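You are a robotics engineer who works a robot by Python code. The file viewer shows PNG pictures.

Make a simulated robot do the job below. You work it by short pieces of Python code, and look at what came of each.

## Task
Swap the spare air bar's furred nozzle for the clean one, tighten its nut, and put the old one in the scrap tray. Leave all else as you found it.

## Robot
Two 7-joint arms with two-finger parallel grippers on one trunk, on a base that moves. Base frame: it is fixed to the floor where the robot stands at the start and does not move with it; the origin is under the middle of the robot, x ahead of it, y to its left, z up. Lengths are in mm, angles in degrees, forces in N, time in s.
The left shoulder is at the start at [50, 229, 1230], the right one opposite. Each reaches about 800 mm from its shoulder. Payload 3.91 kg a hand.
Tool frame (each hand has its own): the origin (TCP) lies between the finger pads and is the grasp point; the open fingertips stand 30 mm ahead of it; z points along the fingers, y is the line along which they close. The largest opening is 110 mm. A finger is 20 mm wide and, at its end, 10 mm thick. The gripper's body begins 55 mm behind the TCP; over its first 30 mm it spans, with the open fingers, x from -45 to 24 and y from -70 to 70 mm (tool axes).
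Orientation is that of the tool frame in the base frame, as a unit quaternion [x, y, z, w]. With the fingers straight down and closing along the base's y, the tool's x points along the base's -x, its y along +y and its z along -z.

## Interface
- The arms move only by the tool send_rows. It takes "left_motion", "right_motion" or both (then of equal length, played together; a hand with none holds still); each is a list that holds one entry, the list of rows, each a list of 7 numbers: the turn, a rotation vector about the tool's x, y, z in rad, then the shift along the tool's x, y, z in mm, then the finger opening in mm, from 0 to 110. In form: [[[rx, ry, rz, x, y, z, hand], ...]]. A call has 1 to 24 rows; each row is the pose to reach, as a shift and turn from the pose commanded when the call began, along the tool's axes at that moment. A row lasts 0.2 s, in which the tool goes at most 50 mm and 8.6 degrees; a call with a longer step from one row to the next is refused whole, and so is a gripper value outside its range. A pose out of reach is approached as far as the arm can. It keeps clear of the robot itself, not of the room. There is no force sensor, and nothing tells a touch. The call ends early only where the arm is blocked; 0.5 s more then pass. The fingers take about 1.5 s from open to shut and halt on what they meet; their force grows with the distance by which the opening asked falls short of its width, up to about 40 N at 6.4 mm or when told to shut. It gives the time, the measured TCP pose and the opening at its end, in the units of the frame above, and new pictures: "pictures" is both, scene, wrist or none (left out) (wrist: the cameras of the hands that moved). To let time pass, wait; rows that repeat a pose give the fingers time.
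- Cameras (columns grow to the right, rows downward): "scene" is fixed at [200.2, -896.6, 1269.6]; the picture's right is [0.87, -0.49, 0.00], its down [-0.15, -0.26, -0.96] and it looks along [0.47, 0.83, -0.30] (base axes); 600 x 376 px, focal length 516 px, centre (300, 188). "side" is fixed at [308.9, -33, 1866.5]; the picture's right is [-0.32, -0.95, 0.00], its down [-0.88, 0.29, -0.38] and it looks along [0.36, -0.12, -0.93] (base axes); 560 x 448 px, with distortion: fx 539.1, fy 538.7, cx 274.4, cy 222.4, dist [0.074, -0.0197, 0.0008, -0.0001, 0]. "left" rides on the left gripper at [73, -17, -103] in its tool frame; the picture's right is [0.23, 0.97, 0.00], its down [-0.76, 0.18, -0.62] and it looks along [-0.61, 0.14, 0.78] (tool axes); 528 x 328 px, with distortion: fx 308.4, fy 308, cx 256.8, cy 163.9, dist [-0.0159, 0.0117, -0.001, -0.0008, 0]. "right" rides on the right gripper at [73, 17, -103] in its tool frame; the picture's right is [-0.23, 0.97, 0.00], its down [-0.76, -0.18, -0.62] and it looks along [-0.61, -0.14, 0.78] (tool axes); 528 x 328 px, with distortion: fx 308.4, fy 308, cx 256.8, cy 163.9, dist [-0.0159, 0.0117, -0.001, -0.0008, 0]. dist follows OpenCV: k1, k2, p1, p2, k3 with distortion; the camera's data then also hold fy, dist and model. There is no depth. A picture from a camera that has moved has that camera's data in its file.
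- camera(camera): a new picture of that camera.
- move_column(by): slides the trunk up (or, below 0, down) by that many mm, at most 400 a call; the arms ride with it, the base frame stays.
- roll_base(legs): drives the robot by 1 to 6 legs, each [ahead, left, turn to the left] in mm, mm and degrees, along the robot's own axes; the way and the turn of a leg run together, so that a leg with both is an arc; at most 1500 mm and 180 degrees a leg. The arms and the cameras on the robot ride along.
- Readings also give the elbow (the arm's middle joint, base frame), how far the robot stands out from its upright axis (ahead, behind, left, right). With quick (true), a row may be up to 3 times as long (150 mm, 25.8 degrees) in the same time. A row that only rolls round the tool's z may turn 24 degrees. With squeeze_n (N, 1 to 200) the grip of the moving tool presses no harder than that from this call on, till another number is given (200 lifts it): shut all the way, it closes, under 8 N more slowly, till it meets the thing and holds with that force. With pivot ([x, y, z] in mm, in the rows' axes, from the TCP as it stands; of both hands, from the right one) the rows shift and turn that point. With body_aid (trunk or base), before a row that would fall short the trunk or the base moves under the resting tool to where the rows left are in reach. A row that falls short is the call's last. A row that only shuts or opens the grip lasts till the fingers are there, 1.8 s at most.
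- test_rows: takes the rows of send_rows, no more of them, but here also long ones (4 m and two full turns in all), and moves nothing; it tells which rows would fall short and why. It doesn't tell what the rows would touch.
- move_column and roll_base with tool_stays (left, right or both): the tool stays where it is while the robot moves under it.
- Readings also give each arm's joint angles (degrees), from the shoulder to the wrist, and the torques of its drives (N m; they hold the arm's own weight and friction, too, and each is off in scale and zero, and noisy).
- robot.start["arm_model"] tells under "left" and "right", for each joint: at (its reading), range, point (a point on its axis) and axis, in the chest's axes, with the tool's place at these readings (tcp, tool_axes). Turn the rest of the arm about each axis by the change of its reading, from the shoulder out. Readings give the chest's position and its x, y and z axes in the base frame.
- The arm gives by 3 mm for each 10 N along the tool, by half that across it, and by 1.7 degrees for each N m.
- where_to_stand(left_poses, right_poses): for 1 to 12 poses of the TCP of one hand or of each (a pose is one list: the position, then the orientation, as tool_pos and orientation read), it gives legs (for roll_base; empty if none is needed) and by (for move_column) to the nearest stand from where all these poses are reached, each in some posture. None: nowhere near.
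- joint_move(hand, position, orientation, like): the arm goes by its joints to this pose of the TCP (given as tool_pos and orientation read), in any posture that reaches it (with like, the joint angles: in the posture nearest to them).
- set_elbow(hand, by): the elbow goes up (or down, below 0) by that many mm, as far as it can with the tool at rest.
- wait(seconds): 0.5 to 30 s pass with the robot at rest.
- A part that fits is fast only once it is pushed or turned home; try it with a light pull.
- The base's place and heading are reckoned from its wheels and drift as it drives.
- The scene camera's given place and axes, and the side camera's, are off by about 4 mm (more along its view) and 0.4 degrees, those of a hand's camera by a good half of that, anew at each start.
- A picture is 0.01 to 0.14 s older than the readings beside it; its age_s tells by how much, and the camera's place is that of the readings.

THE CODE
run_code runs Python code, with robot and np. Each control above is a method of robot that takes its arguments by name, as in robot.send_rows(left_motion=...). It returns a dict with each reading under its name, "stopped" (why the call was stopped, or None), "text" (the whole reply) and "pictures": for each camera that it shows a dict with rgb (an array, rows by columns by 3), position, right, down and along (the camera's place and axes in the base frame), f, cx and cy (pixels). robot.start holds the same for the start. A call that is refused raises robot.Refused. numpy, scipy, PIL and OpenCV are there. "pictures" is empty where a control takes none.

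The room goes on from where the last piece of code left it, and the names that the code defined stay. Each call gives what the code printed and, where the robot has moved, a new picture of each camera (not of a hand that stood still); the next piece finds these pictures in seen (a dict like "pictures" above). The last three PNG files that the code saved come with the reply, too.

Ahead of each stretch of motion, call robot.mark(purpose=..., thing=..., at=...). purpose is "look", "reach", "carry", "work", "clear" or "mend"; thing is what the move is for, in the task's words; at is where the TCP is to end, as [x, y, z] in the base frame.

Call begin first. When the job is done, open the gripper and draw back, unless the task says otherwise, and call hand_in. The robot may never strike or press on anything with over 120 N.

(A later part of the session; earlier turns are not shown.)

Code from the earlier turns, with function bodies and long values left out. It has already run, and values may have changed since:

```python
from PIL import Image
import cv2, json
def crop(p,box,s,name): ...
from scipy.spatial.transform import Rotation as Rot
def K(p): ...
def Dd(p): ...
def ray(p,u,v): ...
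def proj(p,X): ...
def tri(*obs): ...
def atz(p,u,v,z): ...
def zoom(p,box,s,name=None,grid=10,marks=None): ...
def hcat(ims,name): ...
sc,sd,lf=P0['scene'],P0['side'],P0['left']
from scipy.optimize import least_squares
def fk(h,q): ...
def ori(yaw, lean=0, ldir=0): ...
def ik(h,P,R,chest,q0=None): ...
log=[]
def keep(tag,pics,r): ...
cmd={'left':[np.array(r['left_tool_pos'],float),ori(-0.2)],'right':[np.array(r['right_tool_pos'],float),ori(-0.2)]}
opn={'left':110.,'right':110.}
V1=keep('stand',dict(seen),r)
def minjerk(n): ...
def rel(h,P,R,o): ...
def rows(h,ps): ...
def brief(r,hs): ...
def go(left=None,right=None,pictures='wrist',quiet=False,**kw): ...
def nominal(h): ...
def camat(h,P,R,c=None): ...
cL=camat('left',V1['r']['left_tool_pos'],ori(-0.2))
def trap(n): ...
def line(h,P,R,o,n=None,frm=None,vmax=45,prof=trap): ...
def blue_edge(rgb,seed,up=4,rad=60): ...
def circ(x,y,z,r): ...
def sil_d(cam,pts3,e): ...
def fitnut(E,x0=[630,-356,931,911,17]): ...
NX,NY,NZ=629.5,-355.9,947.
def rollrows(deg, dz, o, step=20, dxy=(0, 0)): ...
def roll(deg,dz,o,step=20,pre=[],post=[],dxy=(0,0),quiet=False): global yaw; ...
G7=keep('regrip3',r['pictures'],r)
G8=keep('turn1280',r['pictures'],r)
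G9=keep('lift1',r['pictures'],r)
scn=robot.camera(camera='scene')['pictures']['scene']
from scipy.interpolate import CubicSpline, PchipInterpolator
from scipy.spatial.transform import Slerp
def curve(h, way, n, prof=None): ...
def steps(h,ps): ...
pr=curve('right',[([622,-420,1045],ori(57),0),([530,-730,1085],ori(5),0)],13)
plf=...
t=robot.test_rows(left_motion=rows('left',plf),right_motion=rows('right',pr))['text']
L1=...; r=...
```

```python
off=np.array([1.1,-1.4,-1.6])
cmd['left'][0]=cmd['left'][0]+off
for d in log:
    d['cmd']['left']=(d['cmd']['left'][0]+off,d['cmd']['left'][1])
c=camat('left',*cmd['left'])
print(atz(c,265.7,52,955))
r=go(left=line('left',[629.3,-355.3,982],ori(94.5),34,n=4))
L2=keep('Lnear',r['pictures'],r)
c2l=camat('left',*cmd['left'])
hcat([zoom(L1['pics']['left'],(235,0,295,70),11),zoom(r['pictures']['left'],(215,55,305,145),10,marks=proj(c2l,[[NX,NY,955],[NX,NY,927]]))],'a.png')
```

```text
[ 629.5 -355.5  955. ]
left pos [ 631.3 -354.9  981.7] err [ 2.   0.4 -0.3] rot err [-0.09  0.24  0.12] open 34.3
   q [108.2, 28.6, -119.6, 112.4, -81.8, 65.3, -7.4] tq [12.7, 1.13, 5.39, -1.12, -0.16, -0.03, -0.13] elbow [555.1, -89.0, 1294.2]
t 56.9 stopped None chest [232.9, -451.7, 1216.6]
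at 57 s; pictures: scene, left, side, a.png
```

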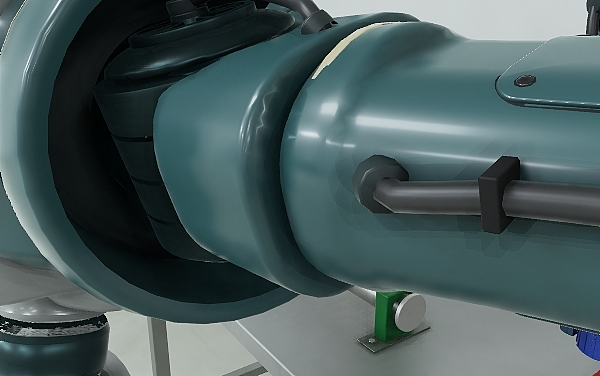

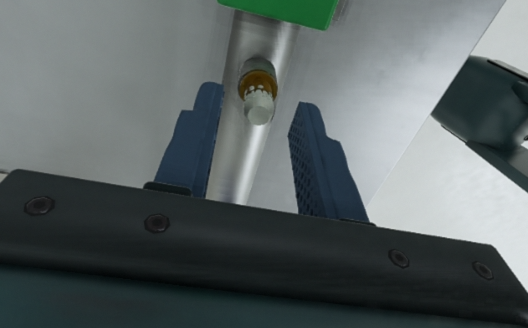

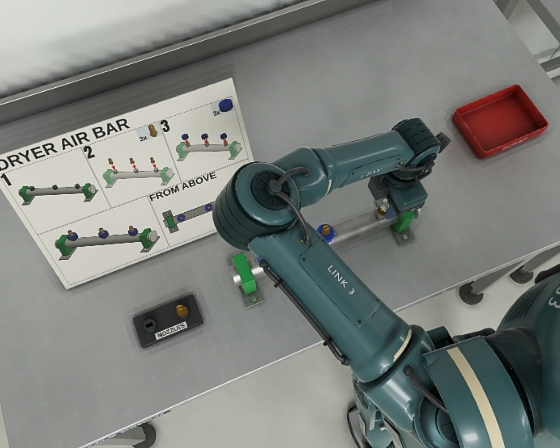

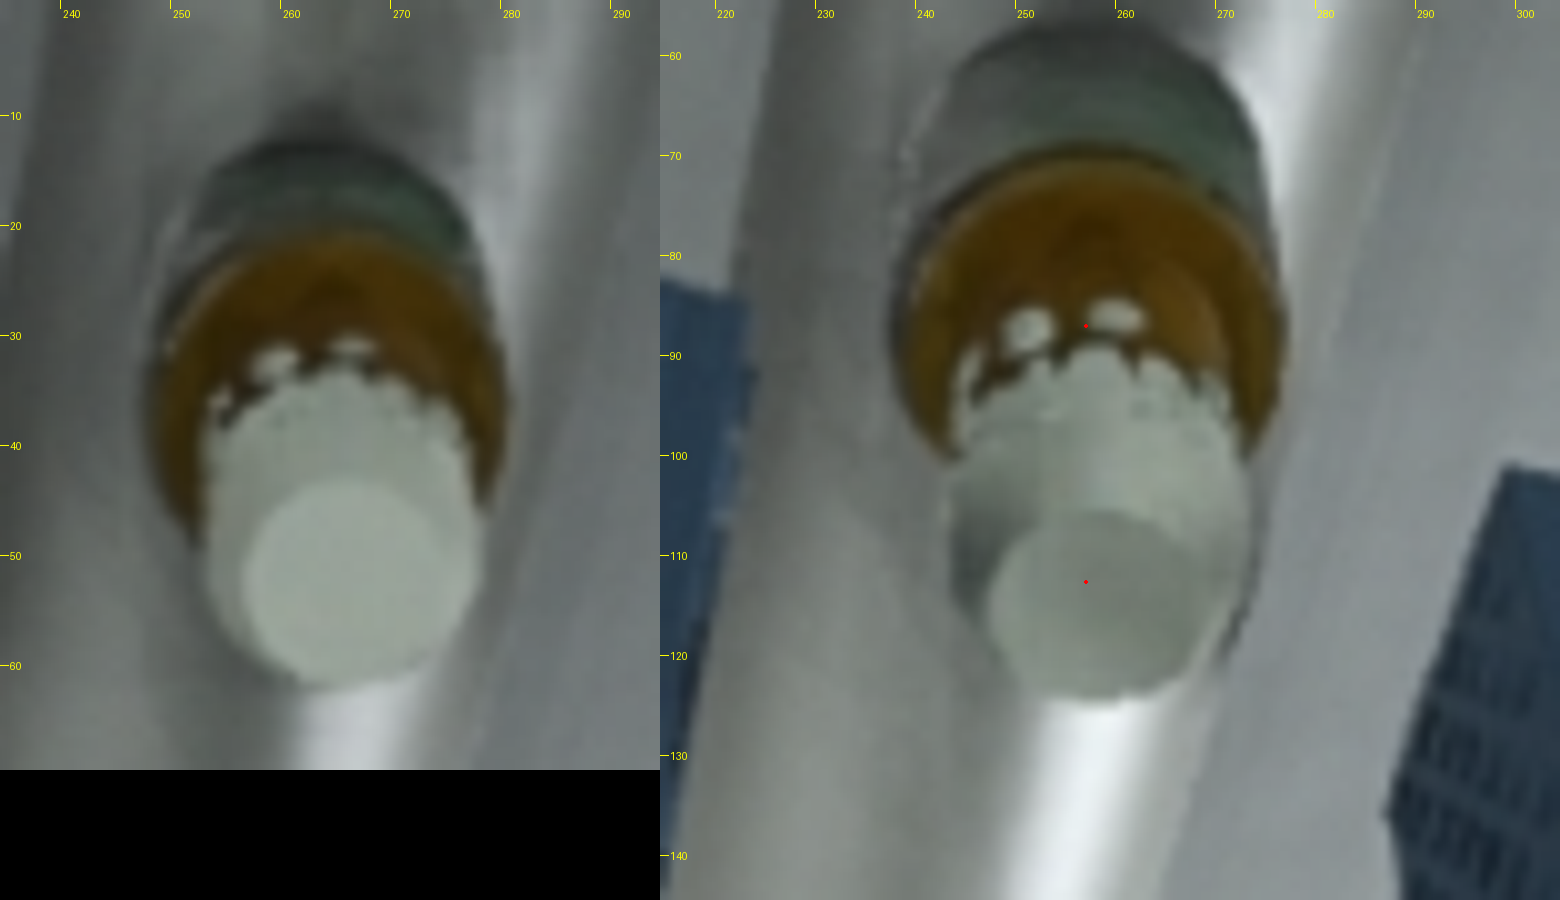

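```python
print(atz(c2l,258.5,115,955),atz(c2l,257.4,88,927.5),tri((c,265.7,52.3),(c2l,258.5,115)))
OX,OY,OZ=629.0,-354.6,961.
r=go(left=line('left',[OX,OY,OZ],ori(94.5),26,n=3))
L3=keep('Lat',r['pictures'],r)
r=go(left=[(cmd['left'][0],cmd['left'][1],0)],squeeze_n=25)
L4=keep('Lgrip',r['pictures'],r)
c3l=camat('left',*cmd['left'])
hcat([zoom(L3['pics']['left'],(210,65,305,165),9,marks=proj(c3l,circ(OX,OY,927.5,10.5)[::3])),zoom(L4['pics']['left'],(210,65,305,165),9)],'a.png')
```

```text
[ 628.5 -354.9  955. ] [ 629.3 -355.7  927.5] (array([ 629.4, -356.3,  957.7]), [0.4, 0.4])
left pos [ 627.1 -353.5  961.5] err [-1.9  1.1  0.5] rot err [-0.25  0.23  0.12] open 26.1
   q [106.7, 27.8, -121.8, 112.2, -84.1, 62.7, -6.4] tq [11.7, -0.06, 5.21, -1.14, -0.17, -0.04, -0.16] elbow [559.0, -96.8, 1285.5]
t 58.2 stopped None chest [234.4, -453.3, 1216.4]
left pos [ 630.5 -354.   962.1] err [1.5 0.6 1.1] rot err [-0.07 -0.41 -0.2 ] open 12.7
   q [106.8, 27.8, -121.9, 112.4, -84.8, 62.6, -6.2] tq [11.63, -0.89, 4.93, 0.53, 0.26, -0.02, -0.15] elbow [556.0, -95.2, 1286.9]
t 59.4 stopped None chest [234.6, -453.3, 1216.4]
at 59 s; pictures: scene, left, side, a.png
```

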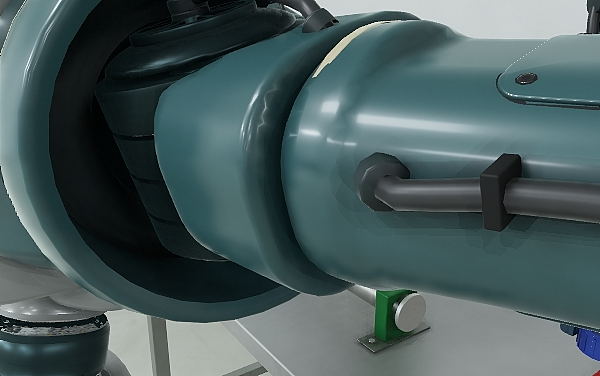

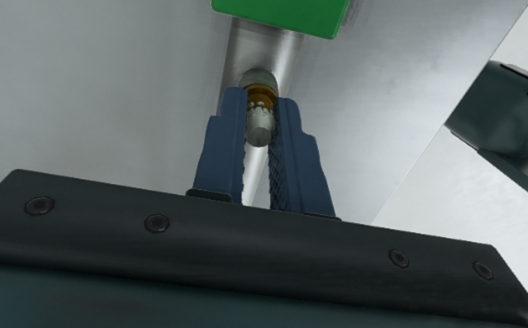

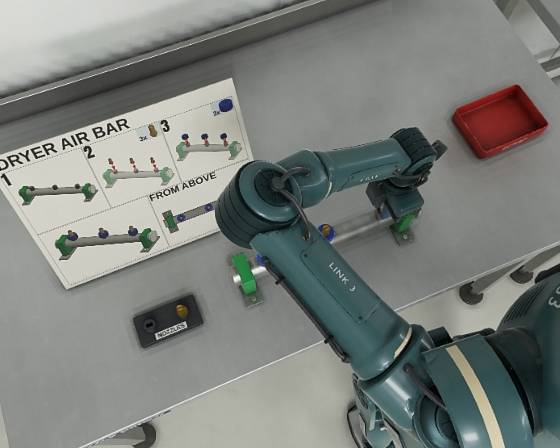

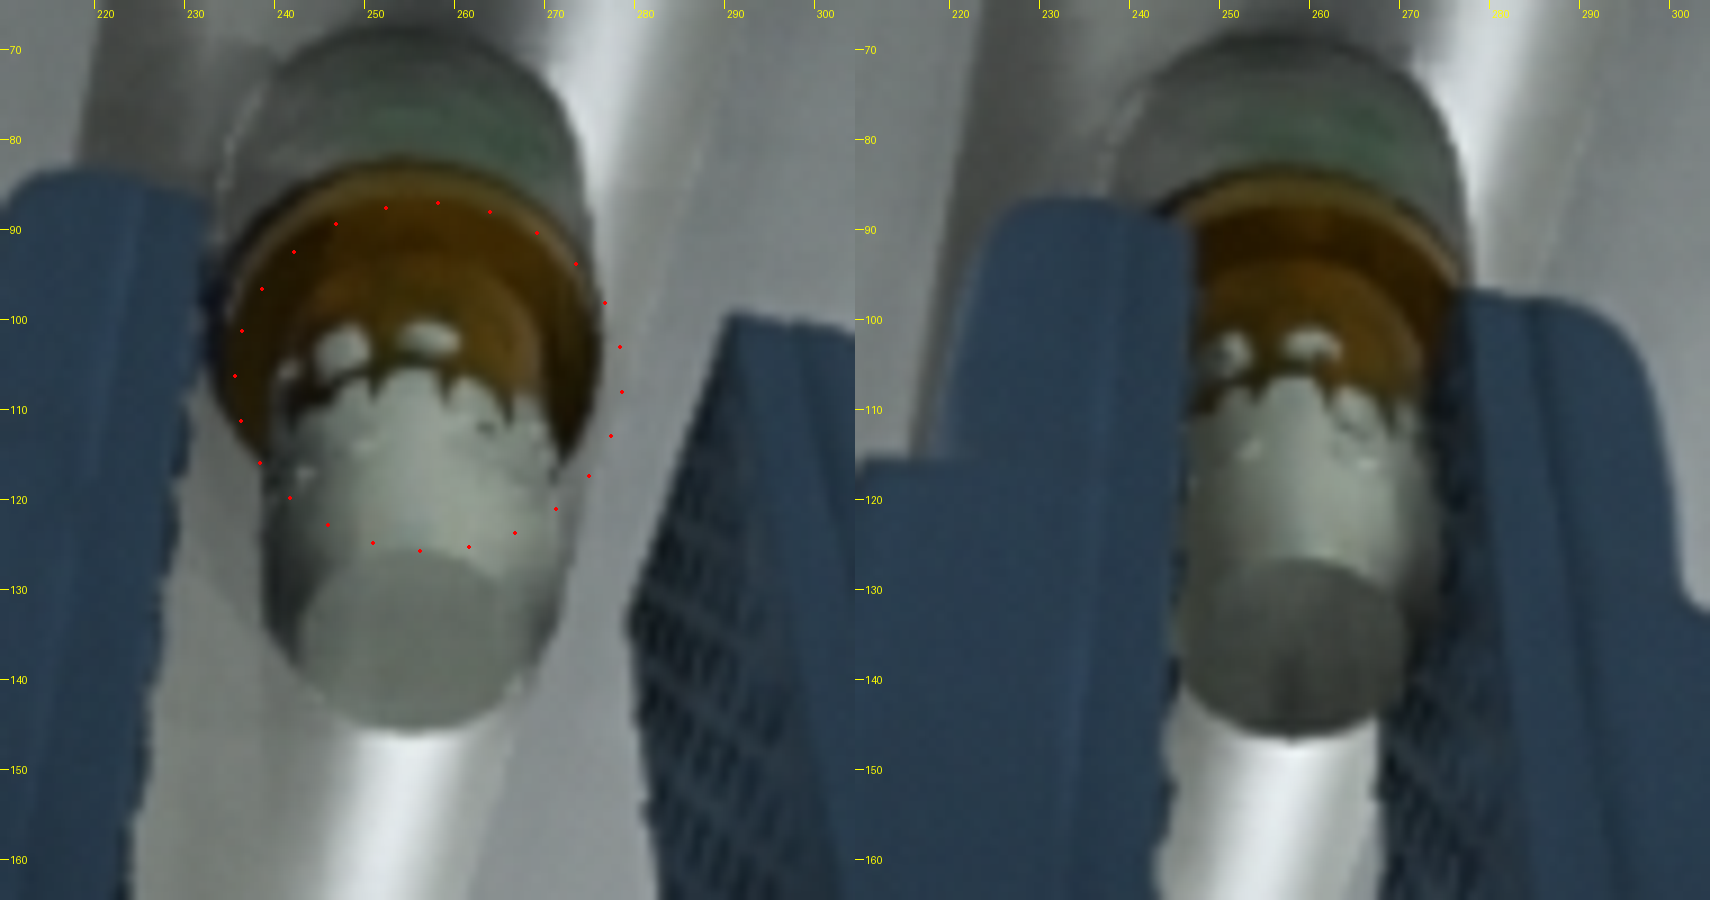

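```python
robot.mark(purpose="carry",thing="furred nozzle, to the scrap tray",at=[745,-660,885])
cm=cmd['left'][1]
ps=[(np.array([OX+1.2,OY,OZ+z]),cm,0) for z in (2,6,12,20,30,40,46)]
r=go(left=ps)
L5=keep('Lpull',r['pictures'],r)
zoom(r['pictures']['left'],(205,35,315,160),9,'a.png');
```

```text
left pos [ 629.7 -354.2 1009.9] err [-0.5  0.4  2.9] rot err [ 0.08 -0.08 -0.2 ] open 12.7
   q [111.5, 29.6, -117.8, 113.3, -78.7, 67.7, -8.6] tq [11.69, 0.17, 5.36, -1.66, -0.14, 0.02, -0.07] elbow [550.6, -87.7, 1310.1]
t 61.3 stopped None chest [234.4, -453.3, 1216.4]
at 61 s; pictures: scene, left, side, a.png
```

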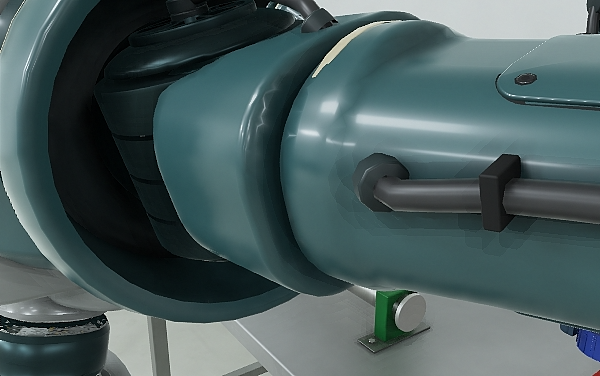

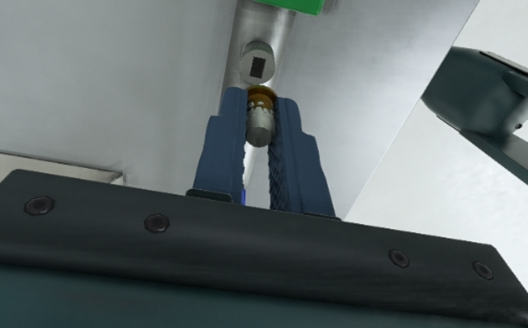

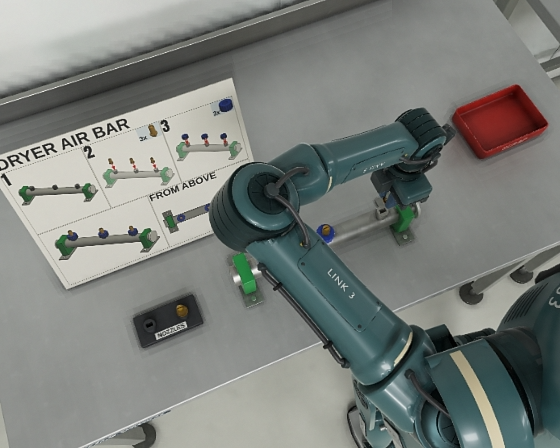

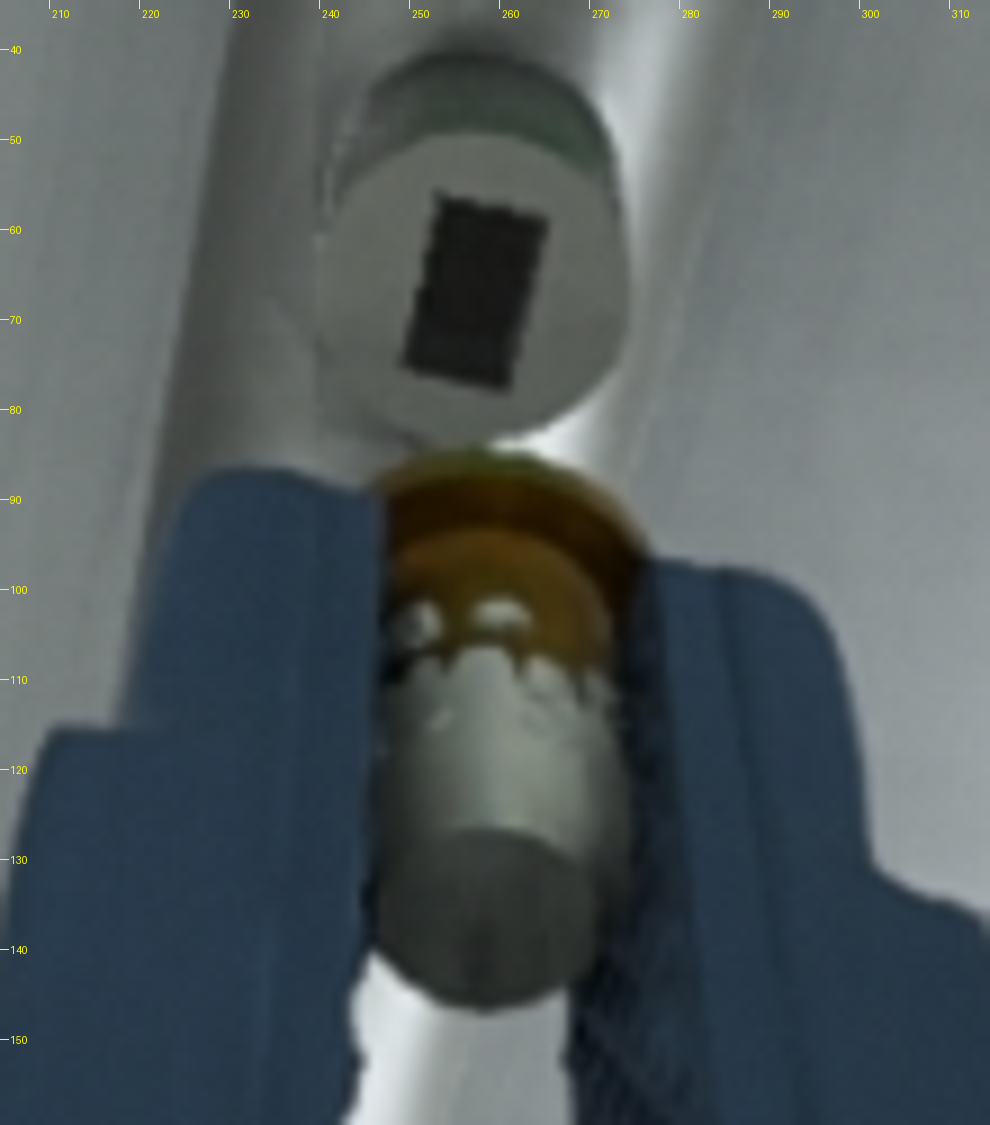

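```python
c5=camat('left',r['left_tool_pos'],cmd['left'][1])
def rectinfo(c,cs,z):
    Q=np.array([ray(c,u,v)[0]+ray(c,u,v)[1]*(z-c['position'][2])/ray(c,u,v)[1][2] for u,v in cs])
    a=(Q[3]-Q[0]+Q[2]-Q[1])/2;b=(Q[1]-Q[0]+Q[2]-Q[3])/2
    print('centre',Q.mean(0),'long',np.linalg.norm(a).round(2),'dir',np.degrees(np.arctan2(a[1],a[0])).round(1),'short',np.linalg.norm(b).round(2),'dir',(np.degrees(np.arctan2(b[1],b[0]))-90)%360)
rectinfo(c5,[(253.3,55.8),(265.6,58.6),(261,78.3),(249,75.2)],925)
hcat([zoom(V1['pics']['left'],(10,10,190,145),6),zoom(L1['pics']['right'],(235,130,375,220),6)],'a.png')
hcat([zoom(V1['pics']['right'],(280,125,420,210),7),zoom(log[1]['pics']['left'],(200,78,282,182),8)],'b.png')
print(log[1]['tag'])
```

```text
centre [ 629.7  -354.28  925.  ] long 12.69 dir 95.1 short 7.73 dir 93.62358977995916
leftwait
at 61 s; pictures: a.png, b.png
```

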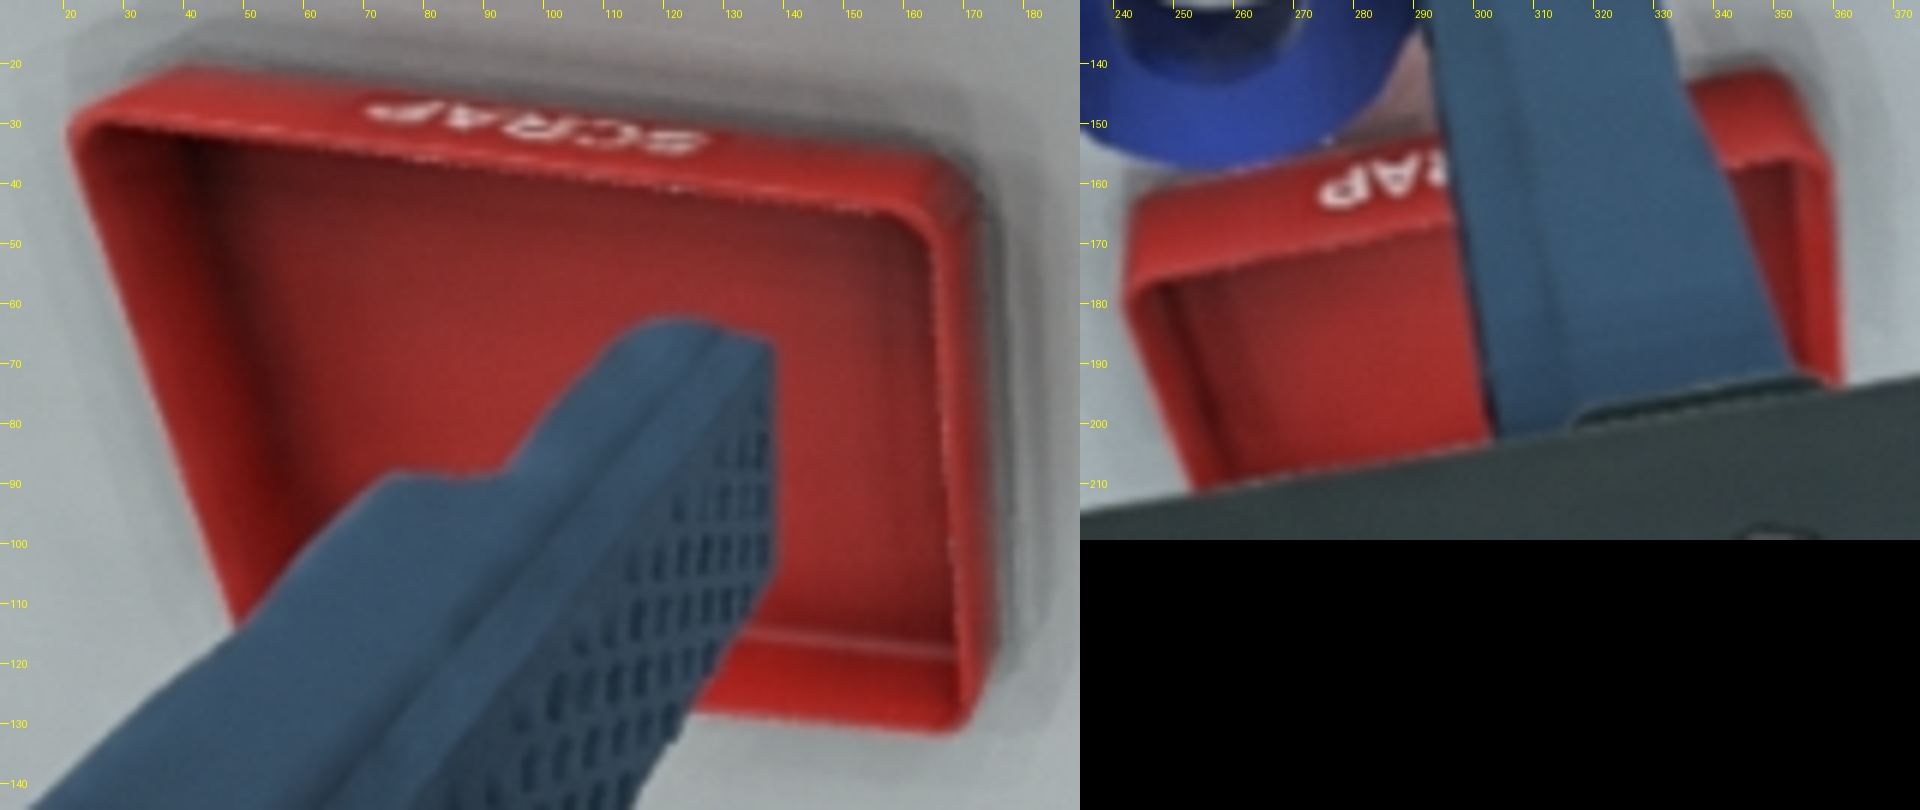

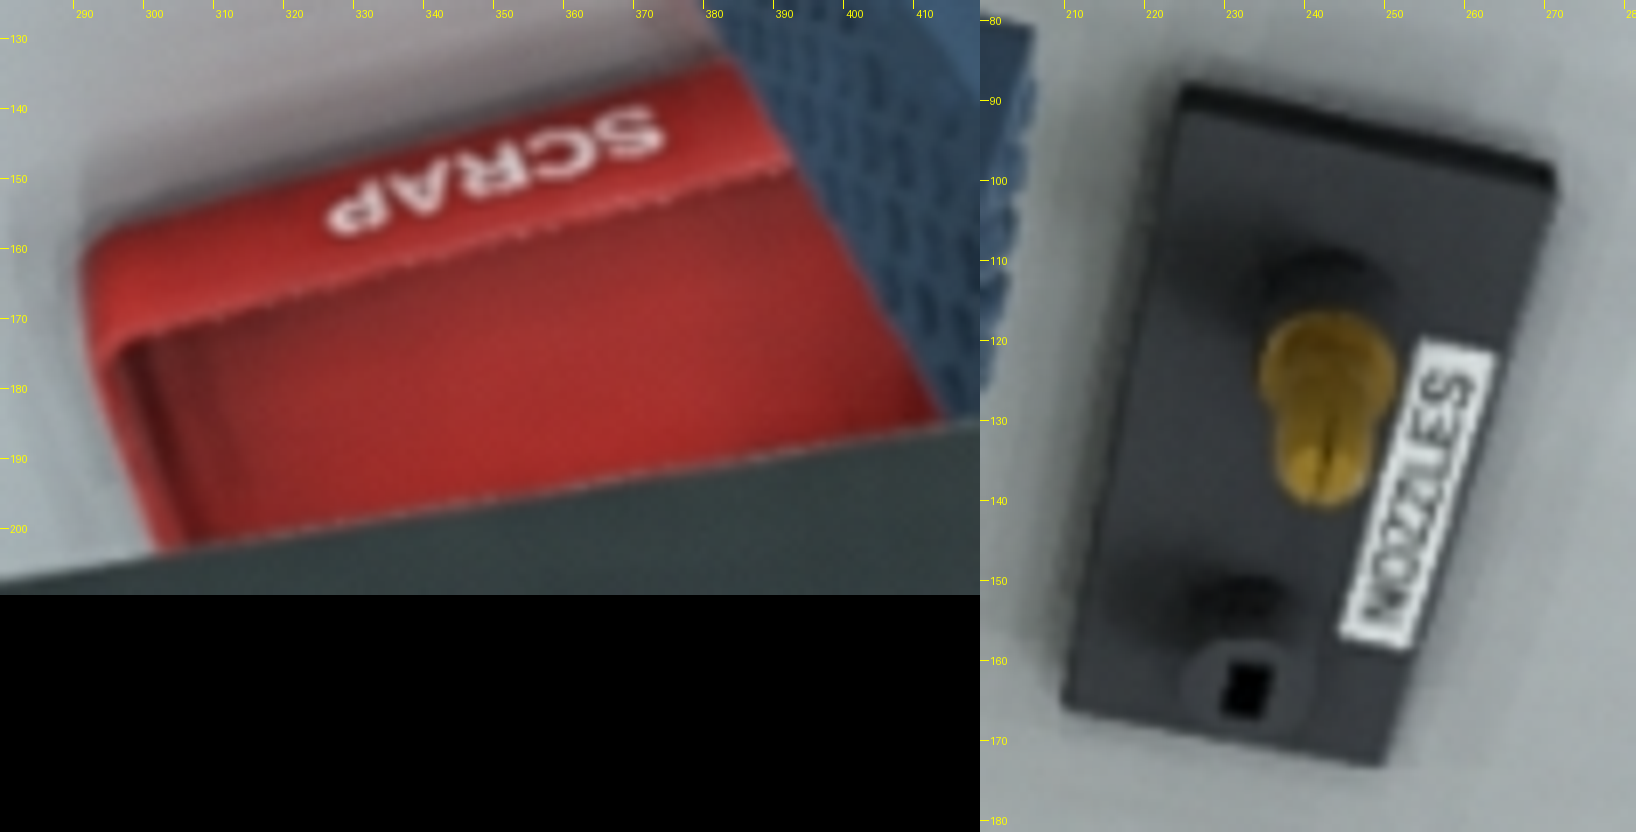

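```python
cVr=camat('right',V1['r']['right_tool_pos'],ori(-0.2));cPr=camat('right',L1['r']['right_tool_pos'],L1['cmd']['right'][1])
print('rim NR',tri((cL,23,29.5),(cVr,294.5,174),(cPr,242.5,177.5)))
print('bot NR',tri((cL,37,20.5),(cVr,291.5,160),(cPr,243,163)))
print('rim NL',tri((cL,164.5,45.5),(cPr,356,156)),'bot NL',tri((cL,171,37),(cPr,351.5,142)))
print('rim FL',atz(cL,170,131,880))
cw=camat('left',*log[1]['cmd']['left'])
for z in (846,850):rectinfo(cw,[(224,91.5),(272,101),(250.3,173.3),(209.3,166)],z)
print('clean tip',atz(cw,242.5,136.5,899),'flange',atz(cw,243,125,871),'empty',atz(cw,232.8,163.7,869))
print('side',atz(sd,179,307.3,899),atz(sd,149,324.2,869))
rectinfo(sd,[(202.3,322),(192.3,293.7),(133,319),(142,347.5)],848)
TP=np.array([748,-662,880.])
Rt=ori(135,32,-45)
pt=curve('left',[([665,-480,1012],ori(112,10,-45),0),([722,-630,965],ori(133,30,-45),0),([741,-655,920],Rt,0)],12)
print(steps('left',pt))
print(robot.test_rows(left_motion=rows('left',pt+[(TP,Rt,0),(TP-[0,0,8],Rt,0)]))['text'])
```

```text
rim NR (array([ 722. , -777.8,  871.7]), [0.1, 1.0, 1.0])
bot NR (array([ 720.1, -778.3,  842.8]), [0.3, 1.0, 1.2])
rim NL (array([ 705.3, -626.6,  872.8]), [1.2, 1.2]) bot NL (array([ 704.2, -625.6,  843.6]), [0.9, 0.9])
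rim FL [ 813.1 -612.5  880. ]
centre [576.63  93.95 846.  ] long 119.38 dir 94.3 short 59.79 dir 95.42722475292135
centre [577.18  91.34 850.  ] long 117.99 dir 94.3 short 59.09 dir 95.42722475292135
clean tip [579.3  58.3 899. ] flange [579.1  60.4 871. ] empty [574.7 123.3 869. ]
side [582.4  58.  899. ] [578.  120.8 869. ]
centre [579.65  89.06 848.  ] long 118.53 dir 95.1 short 58.27 dir 273.8473594401688
(np.float64(36.5), np.float64(5.7))
every row is in reach
at 61 s; pictures: scene, side
```

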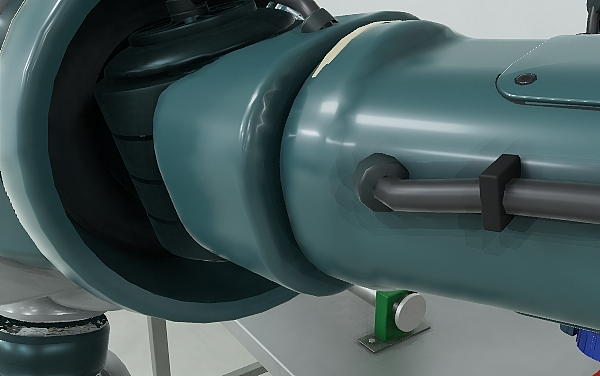

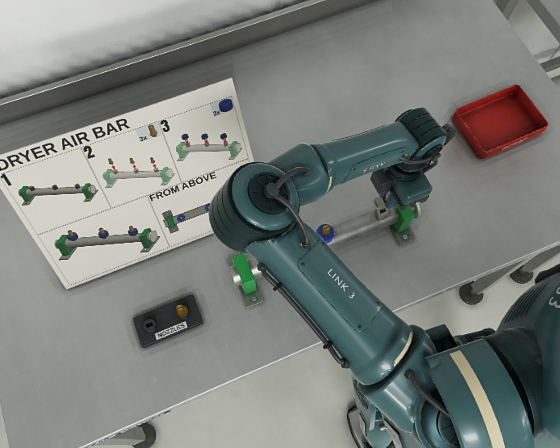

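```python
TP=np.array([748,-662,888.])
robot.mark(purpose="carry",thing="furred nozzle, to the scrap tray",at=list(TP))
pt=curve('left',[([665,-480,1012],ori(112,10,-45),0),([722,-630,968],ori(133,30,-45),0),([743,-657,925],Rt,0),(TP,Rt,0)],14)
print(steps('left',pt))
r=go(left=pt,pictures='both')
L6=keep('Ltray',r['pictures'],r)
```

```text
(np.float64(34.5), np.float64(5.5))
left pos [ 747.2 -662.6  887.9] err [-0.8 -0.6 -0.1] rot err [-0.04  0.13  0.1 ] open 12.7
   q [83.0, -18.1, -117.8, 53.7, -101.9, 38.4, 40.6] tq [13.5, -1.06, 5.06, -1.33, -0.28, -0.42, -0.2] elbow [569.9, -337.3, 1168.2]
t 64.8 stopped None chest [233.0, -452.8, 1216.2]
at 65 s; pictures: scene, left, side
```

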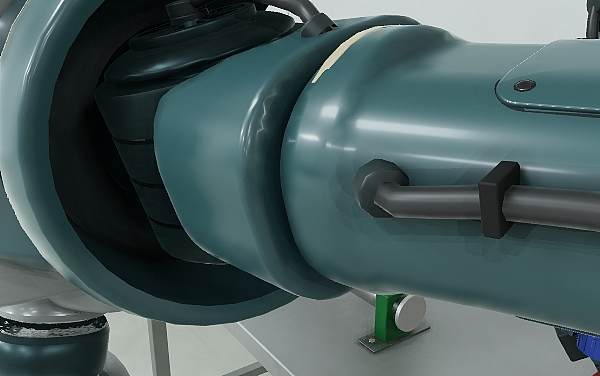

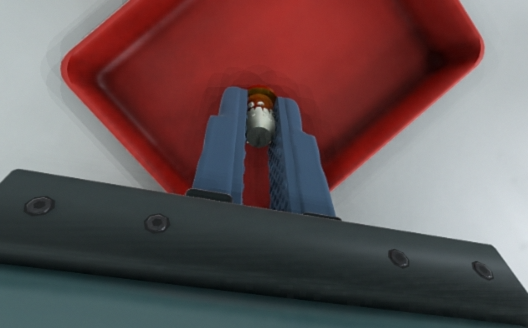

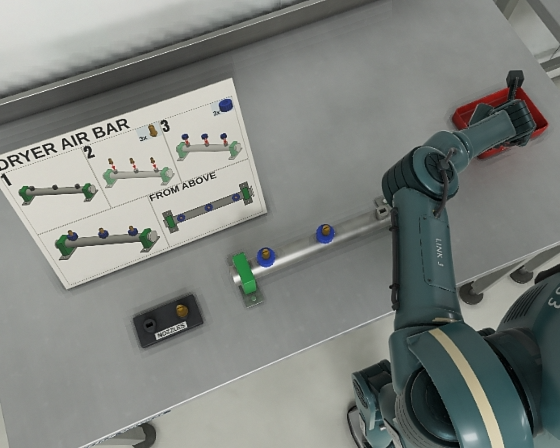

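```python
robot.mark(purpose="clear",thing="furred nozzle in the scrap tray",at=[725,-635,970])
r=go(left=[(cmd['left'][0],cmd['left'][1],36)],quiet=True)
L7=keep('Lrel',r['pictures'],r)
Image.fromarray(r['pictures']['left']['rgb']).resize((1056,656),Image.BICUBIC).save('a.png')
pb=curve('left',[([738,-652,930],Rt,36),([715,-615,985],ori(130,27,-45),36),([660,-450,1035],ori(108,8,-45),36),([612,-150,1035],ori(94.5),36),([584,30,1005],ori(94.5),36),([579,58,965],ori(94.5),36)],23)
print(steps('left',pb))
t=robot.test_rows(left_motion=rows('left',pb))['text'];print(t)
if 'every row' in t:
    robot.mark(purpose="reach",thing="clean nozzle",at=[579,59,905])
    r=go(left=pb)
    L8=keep('Chover',r['pictures'],r)
    hcat([zoom(r['pictures']['left'],(190,10,330,190),7),zoom(robot.camera(camera='side')['pictures']['side'],(440,75,560,170),7)],'b.png')
```

```text
(np.float64(42.9), np.float64(6.2))
every row is in reach
left pos [578.1  59.3 964.5] err [-0.9  1.3 -0.5] rot err [0.08 0.08 0.12] open 35.6
   q [110.2, 94.6, -119.4, 102.8, -93.7, 81.4, -76.3] tq [5.1, -4.83, 6.52, 0.2, -0.15, 0.04, -0.06] elbow [281.4, 87.3, 1196.3]
t 70.5 stopped None chest [233.5, -453.4, 1212.6]
at 71 s; pictures: scene, left, side, a.png, b.png
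```

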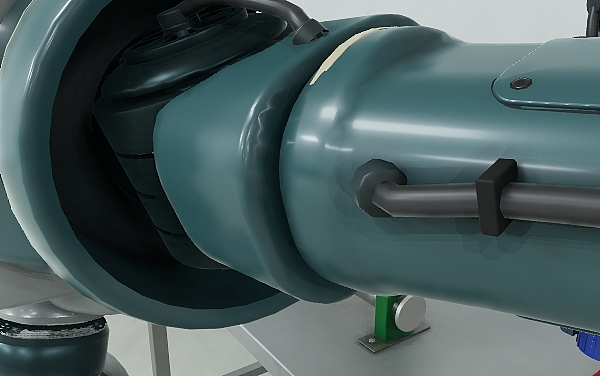

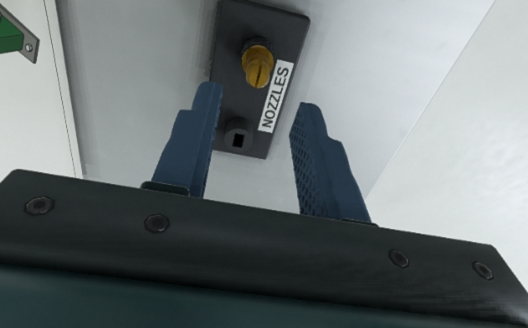

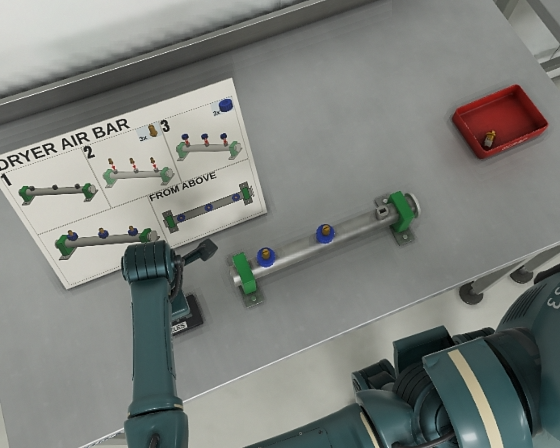

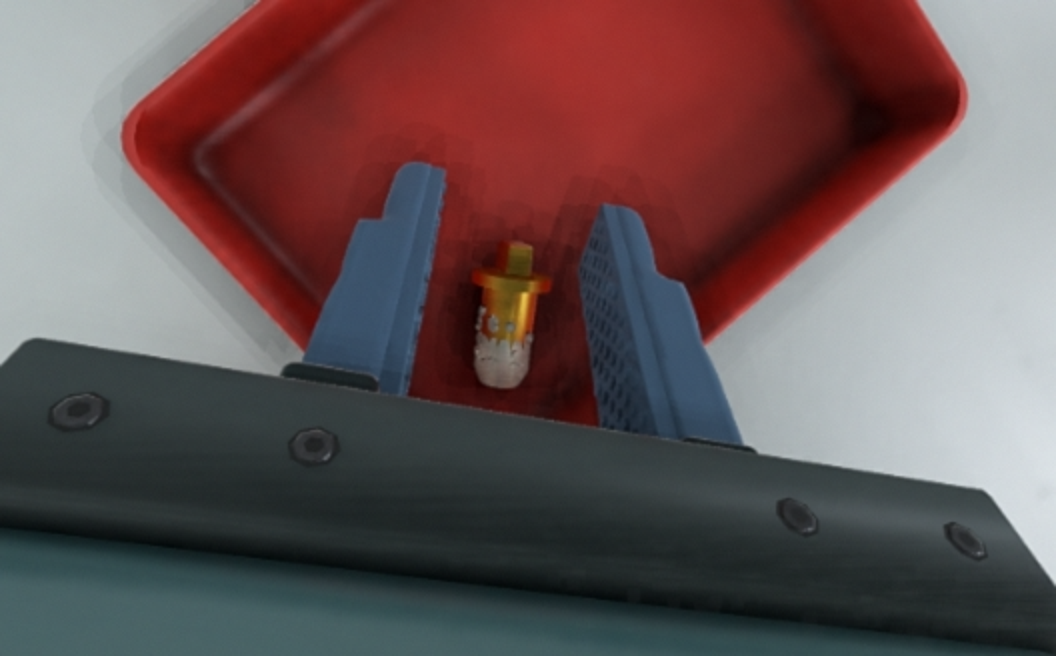

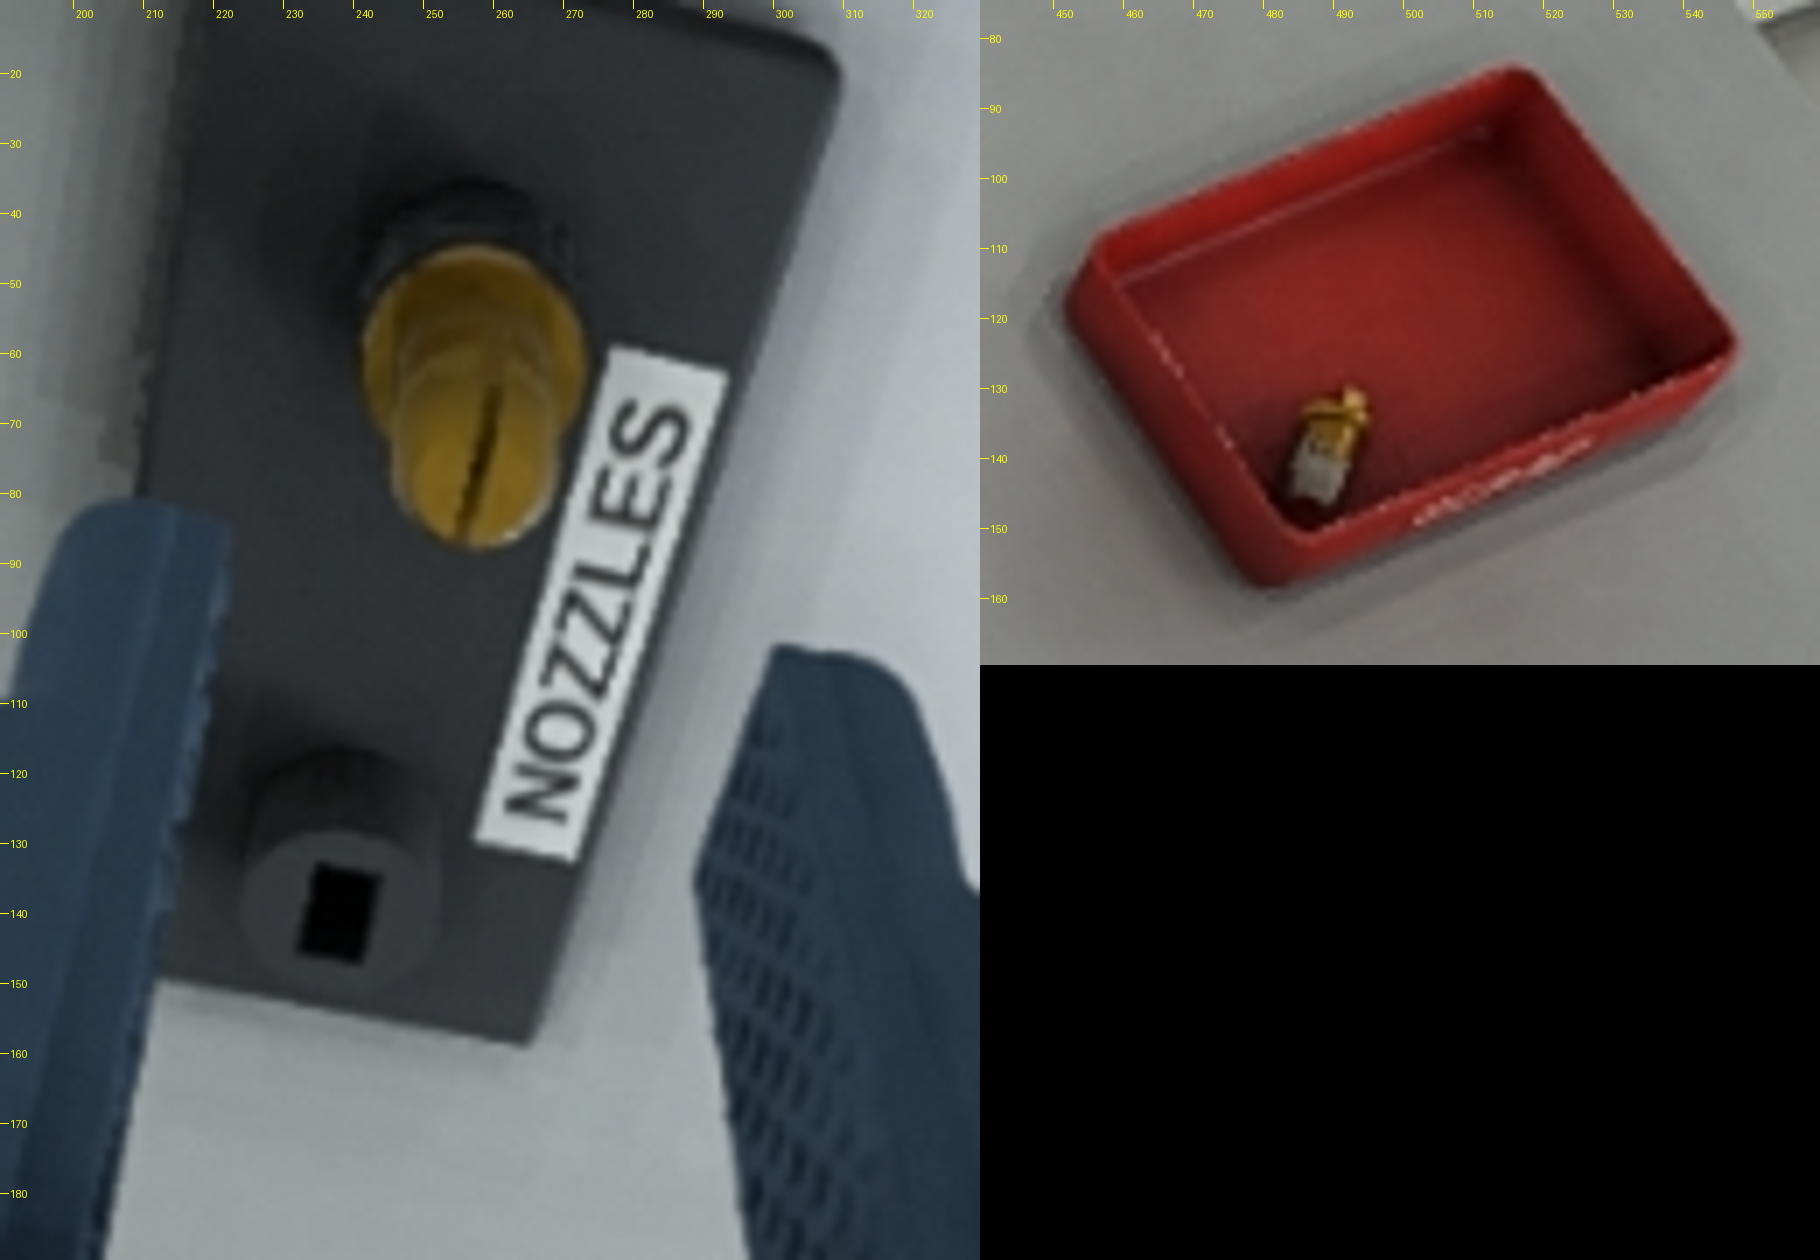

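```python
c8=camat('left',*cmd['left']);c8m=camat('left',r['left_tool_pos'],cmd['left'][1])
for c in (c8,c8m):
    print('tip',tri((cw,242.5,136.5),(c,257.7,77.3)),'flange',tri((cw,243,125),(c,256.9,61.3)),'empty',tri((cw,232.8,163.7),(c,237.6,139.8)))
    print('plate',tri((cw,272,101),(c,309.7,21)),tri((cw,250.3,173.3),(c,265,158.7)))
rectinfo(c8,[(234.3,132.4),(243.8,134.4),(240.8,147.2),(231.4,145.3)],868)
a=atz(c8,309.7,21,848);b=atz(c8,265,158.7,848);print(np.degrees(np.arctan2(*(b-a)[[1,0]])))
def gold_edge(rgb,box,up=6,thr=0.5):
    im=cv2.resize(rgb[box[1]:box[3],box[0]:box[2]].astype(np.float32),None,fx=up,fy=up,interpolation=cv2.INTER_CUBIC)
    s=im[...,0]-im[...,2]
    m=(s>thr).astype(np.uint8)
    c=max(cv2.findContours(m,cv2.RETR_EXTERNAL,cv2.CHAIN_APPROX_NONE)[0],key=len)[:,0].astype(float)
    return ((c+.5)/up-.5+box[:2])[::4]
e8=gold_edge(L8['pics']['left']['rgb'],(230,35,280,95),thr=28);ew=gold_edge(log[1]['pics']['left']['rgb'],(228,110,258,146),thr=28)
def nozd(c,x,e):
    X,Y,Z,rf,rb,H=x
    fl=np.r_[circ(X,Y,Z,rf),circ(X,Y,Z-3,rf)]
    bd=np.vstack([circ(X,Y,Z,rb)]+[circ(X,Y,Z+H-rb+rb*np.sin(t),rb*np.cos(t)) for t in np.radians([0,15,30,45,60,75])])
    return np.minimum(sil_d(c,fl,e),sil_d(c,bd,e))
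for c in (c8,c8m):
    s=least_squares(lambda x:np.r_[nozd(c,x,e8),nozd(cw,x,ew)],[579,59,871,10,6.8,28],loss='soft_l1',f_scale=0.3,diff_step=1e-5);print(s.x,np.std(s.fun))
hcat([zoom(L8['pics']['left'],(230,35,285,95),13,marks=e8),zoom(L7['pics']['left'],(228,112,285,200),10)],'a.png')
```

```text
tip (array([580.3,  53.5, 906.4]), [0.1, 0.1]) flange (array([580.6,  53.8, 881.9]), [0.1, 0.1]) empty (array([577.1, 110.3, 885.5]), [0.2, 0.2])
plate (array([552.7,  28.6, 851.9]), [0.2, 0.2]) (array([546. , 138.9, 860.3]), [0.5, 0.5])
tip (array([579.2,  56.5, 901.8]), [0.5, 0.5]) flange (array([579.6,  56.7, 877.2]), [0.4, 0.4]) empty (array([575.4, 117.2, 876.6]), [0.5, 0.5])
plate (array([551.4,  30.5, 848.1]), [0.6, 0.6]) (array([544.5, 142.8, 855.9]), [0.0, 0.0])
centre [574.57 122.06 868.  ] long 12.32 dir 94.7 short 7.47 dir 93.53563495917342
94.06152267731056
[579.8   55.32 880.05   9.72   6.5   26.34] 0.3379755799166185
[578.53  57.92 875.89   9.91   6.57  26.88] 0.5227841806667963
at 71 s; pictures: a.png
```

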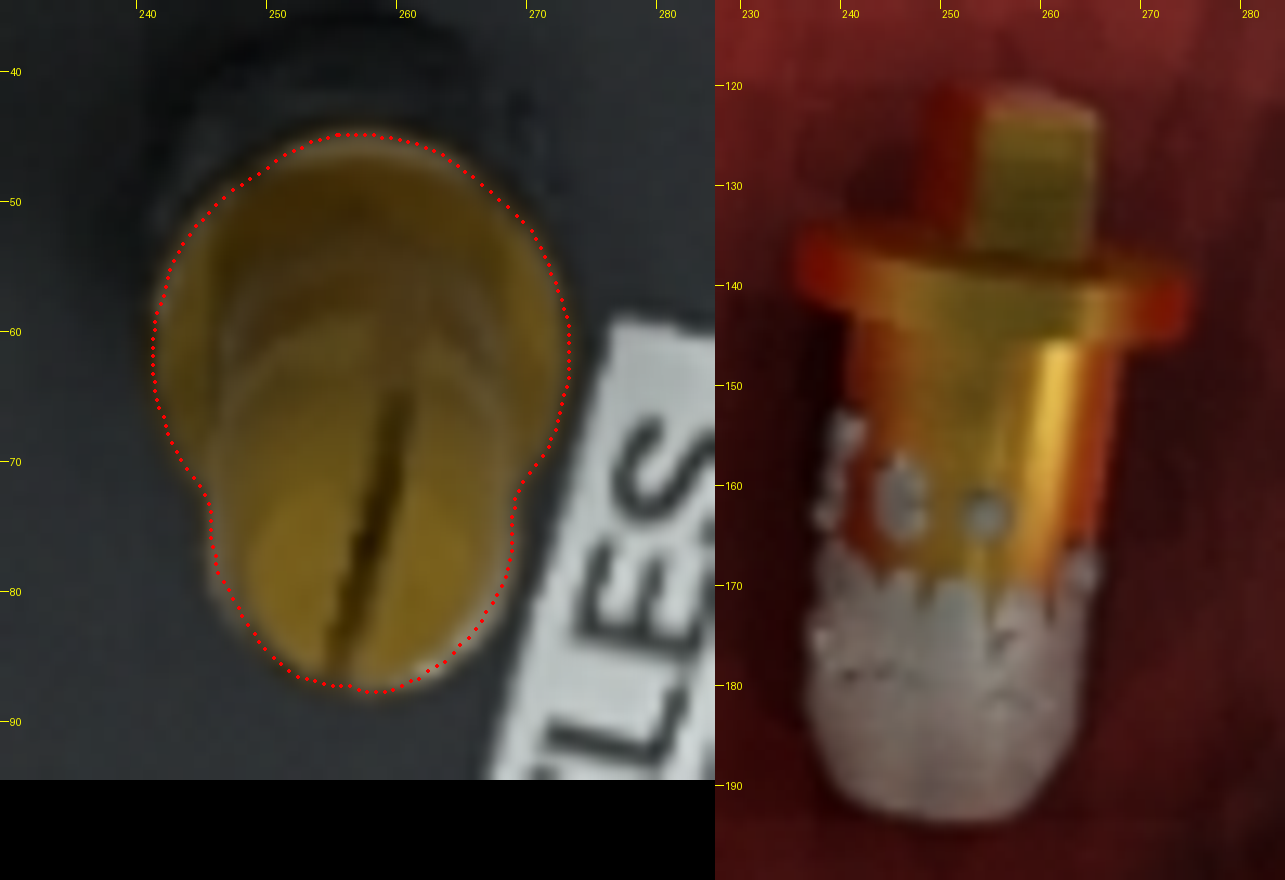

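```python
r=go(left=line('left',[579.3,58.2,926],ori(94.5),30,n=3))
L9=keep('Cnear',r['pictures'],r)
c9=camat('left',*cmd['left']);c9m=camat('left',r['left_tool_pos'],cmd['left'][1])
e9=gold_edge(L9['pics']['left']['rgb'],(228,55,290,135),thr=25)
for cs in ((c8,c9),(c8m,c9m)):
    s=least_squares(lambda x:np.r_[nozd(cs[0],x,e8),nozd(cs[1],x,e9)],[579,59,871,10,6.8,28],loss='soft_l1',f_scale=0.3,diff_step=1e-5);print(s.x,np.std(s.fun))
s=least_squares(lambda x:nozd(c9,np.r_[x[:3],10,x[3:]],e9),[579,59,871,6.8,28],loss='soft_l1',f_scale=0.3,diff_step=1e-5);print(s.x,np.std(s.fun))
hcat([zoom(L9['pics']['left'],(215,55,305,145),10,marks=e9),zoom(L2['pics']['left'],(215,55,305,145),10)],'a.png')
```

```text
left pos [580.3  59.1 925.8] err [ 1.   0.9 -0.2] rot err [0.08 0.08 0.28] open 30.3
   q [105.5, 92.2, -122.7, 101.0, -94.1, 73.4, -75.5] tq [5.24, -2.91, 6.42, 0.3, -0.15, 0.0, -0.11] elbow [295.6, 86.4, 1206.1]
t 71.9 stopped None chest [233.5, -453.4, 1212.6]
[580.64  51.34 891.32   8.83   5.83  24.16] 0.6119920756131147
[579.83  56.33 881.71   9.41   6.18  25.81] 0.9110581412591618
[577.57  60.09 871.89   6.66  27.44] 0.3615152495686227
at 72 s; pictures: scene, left, side, a.png
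```

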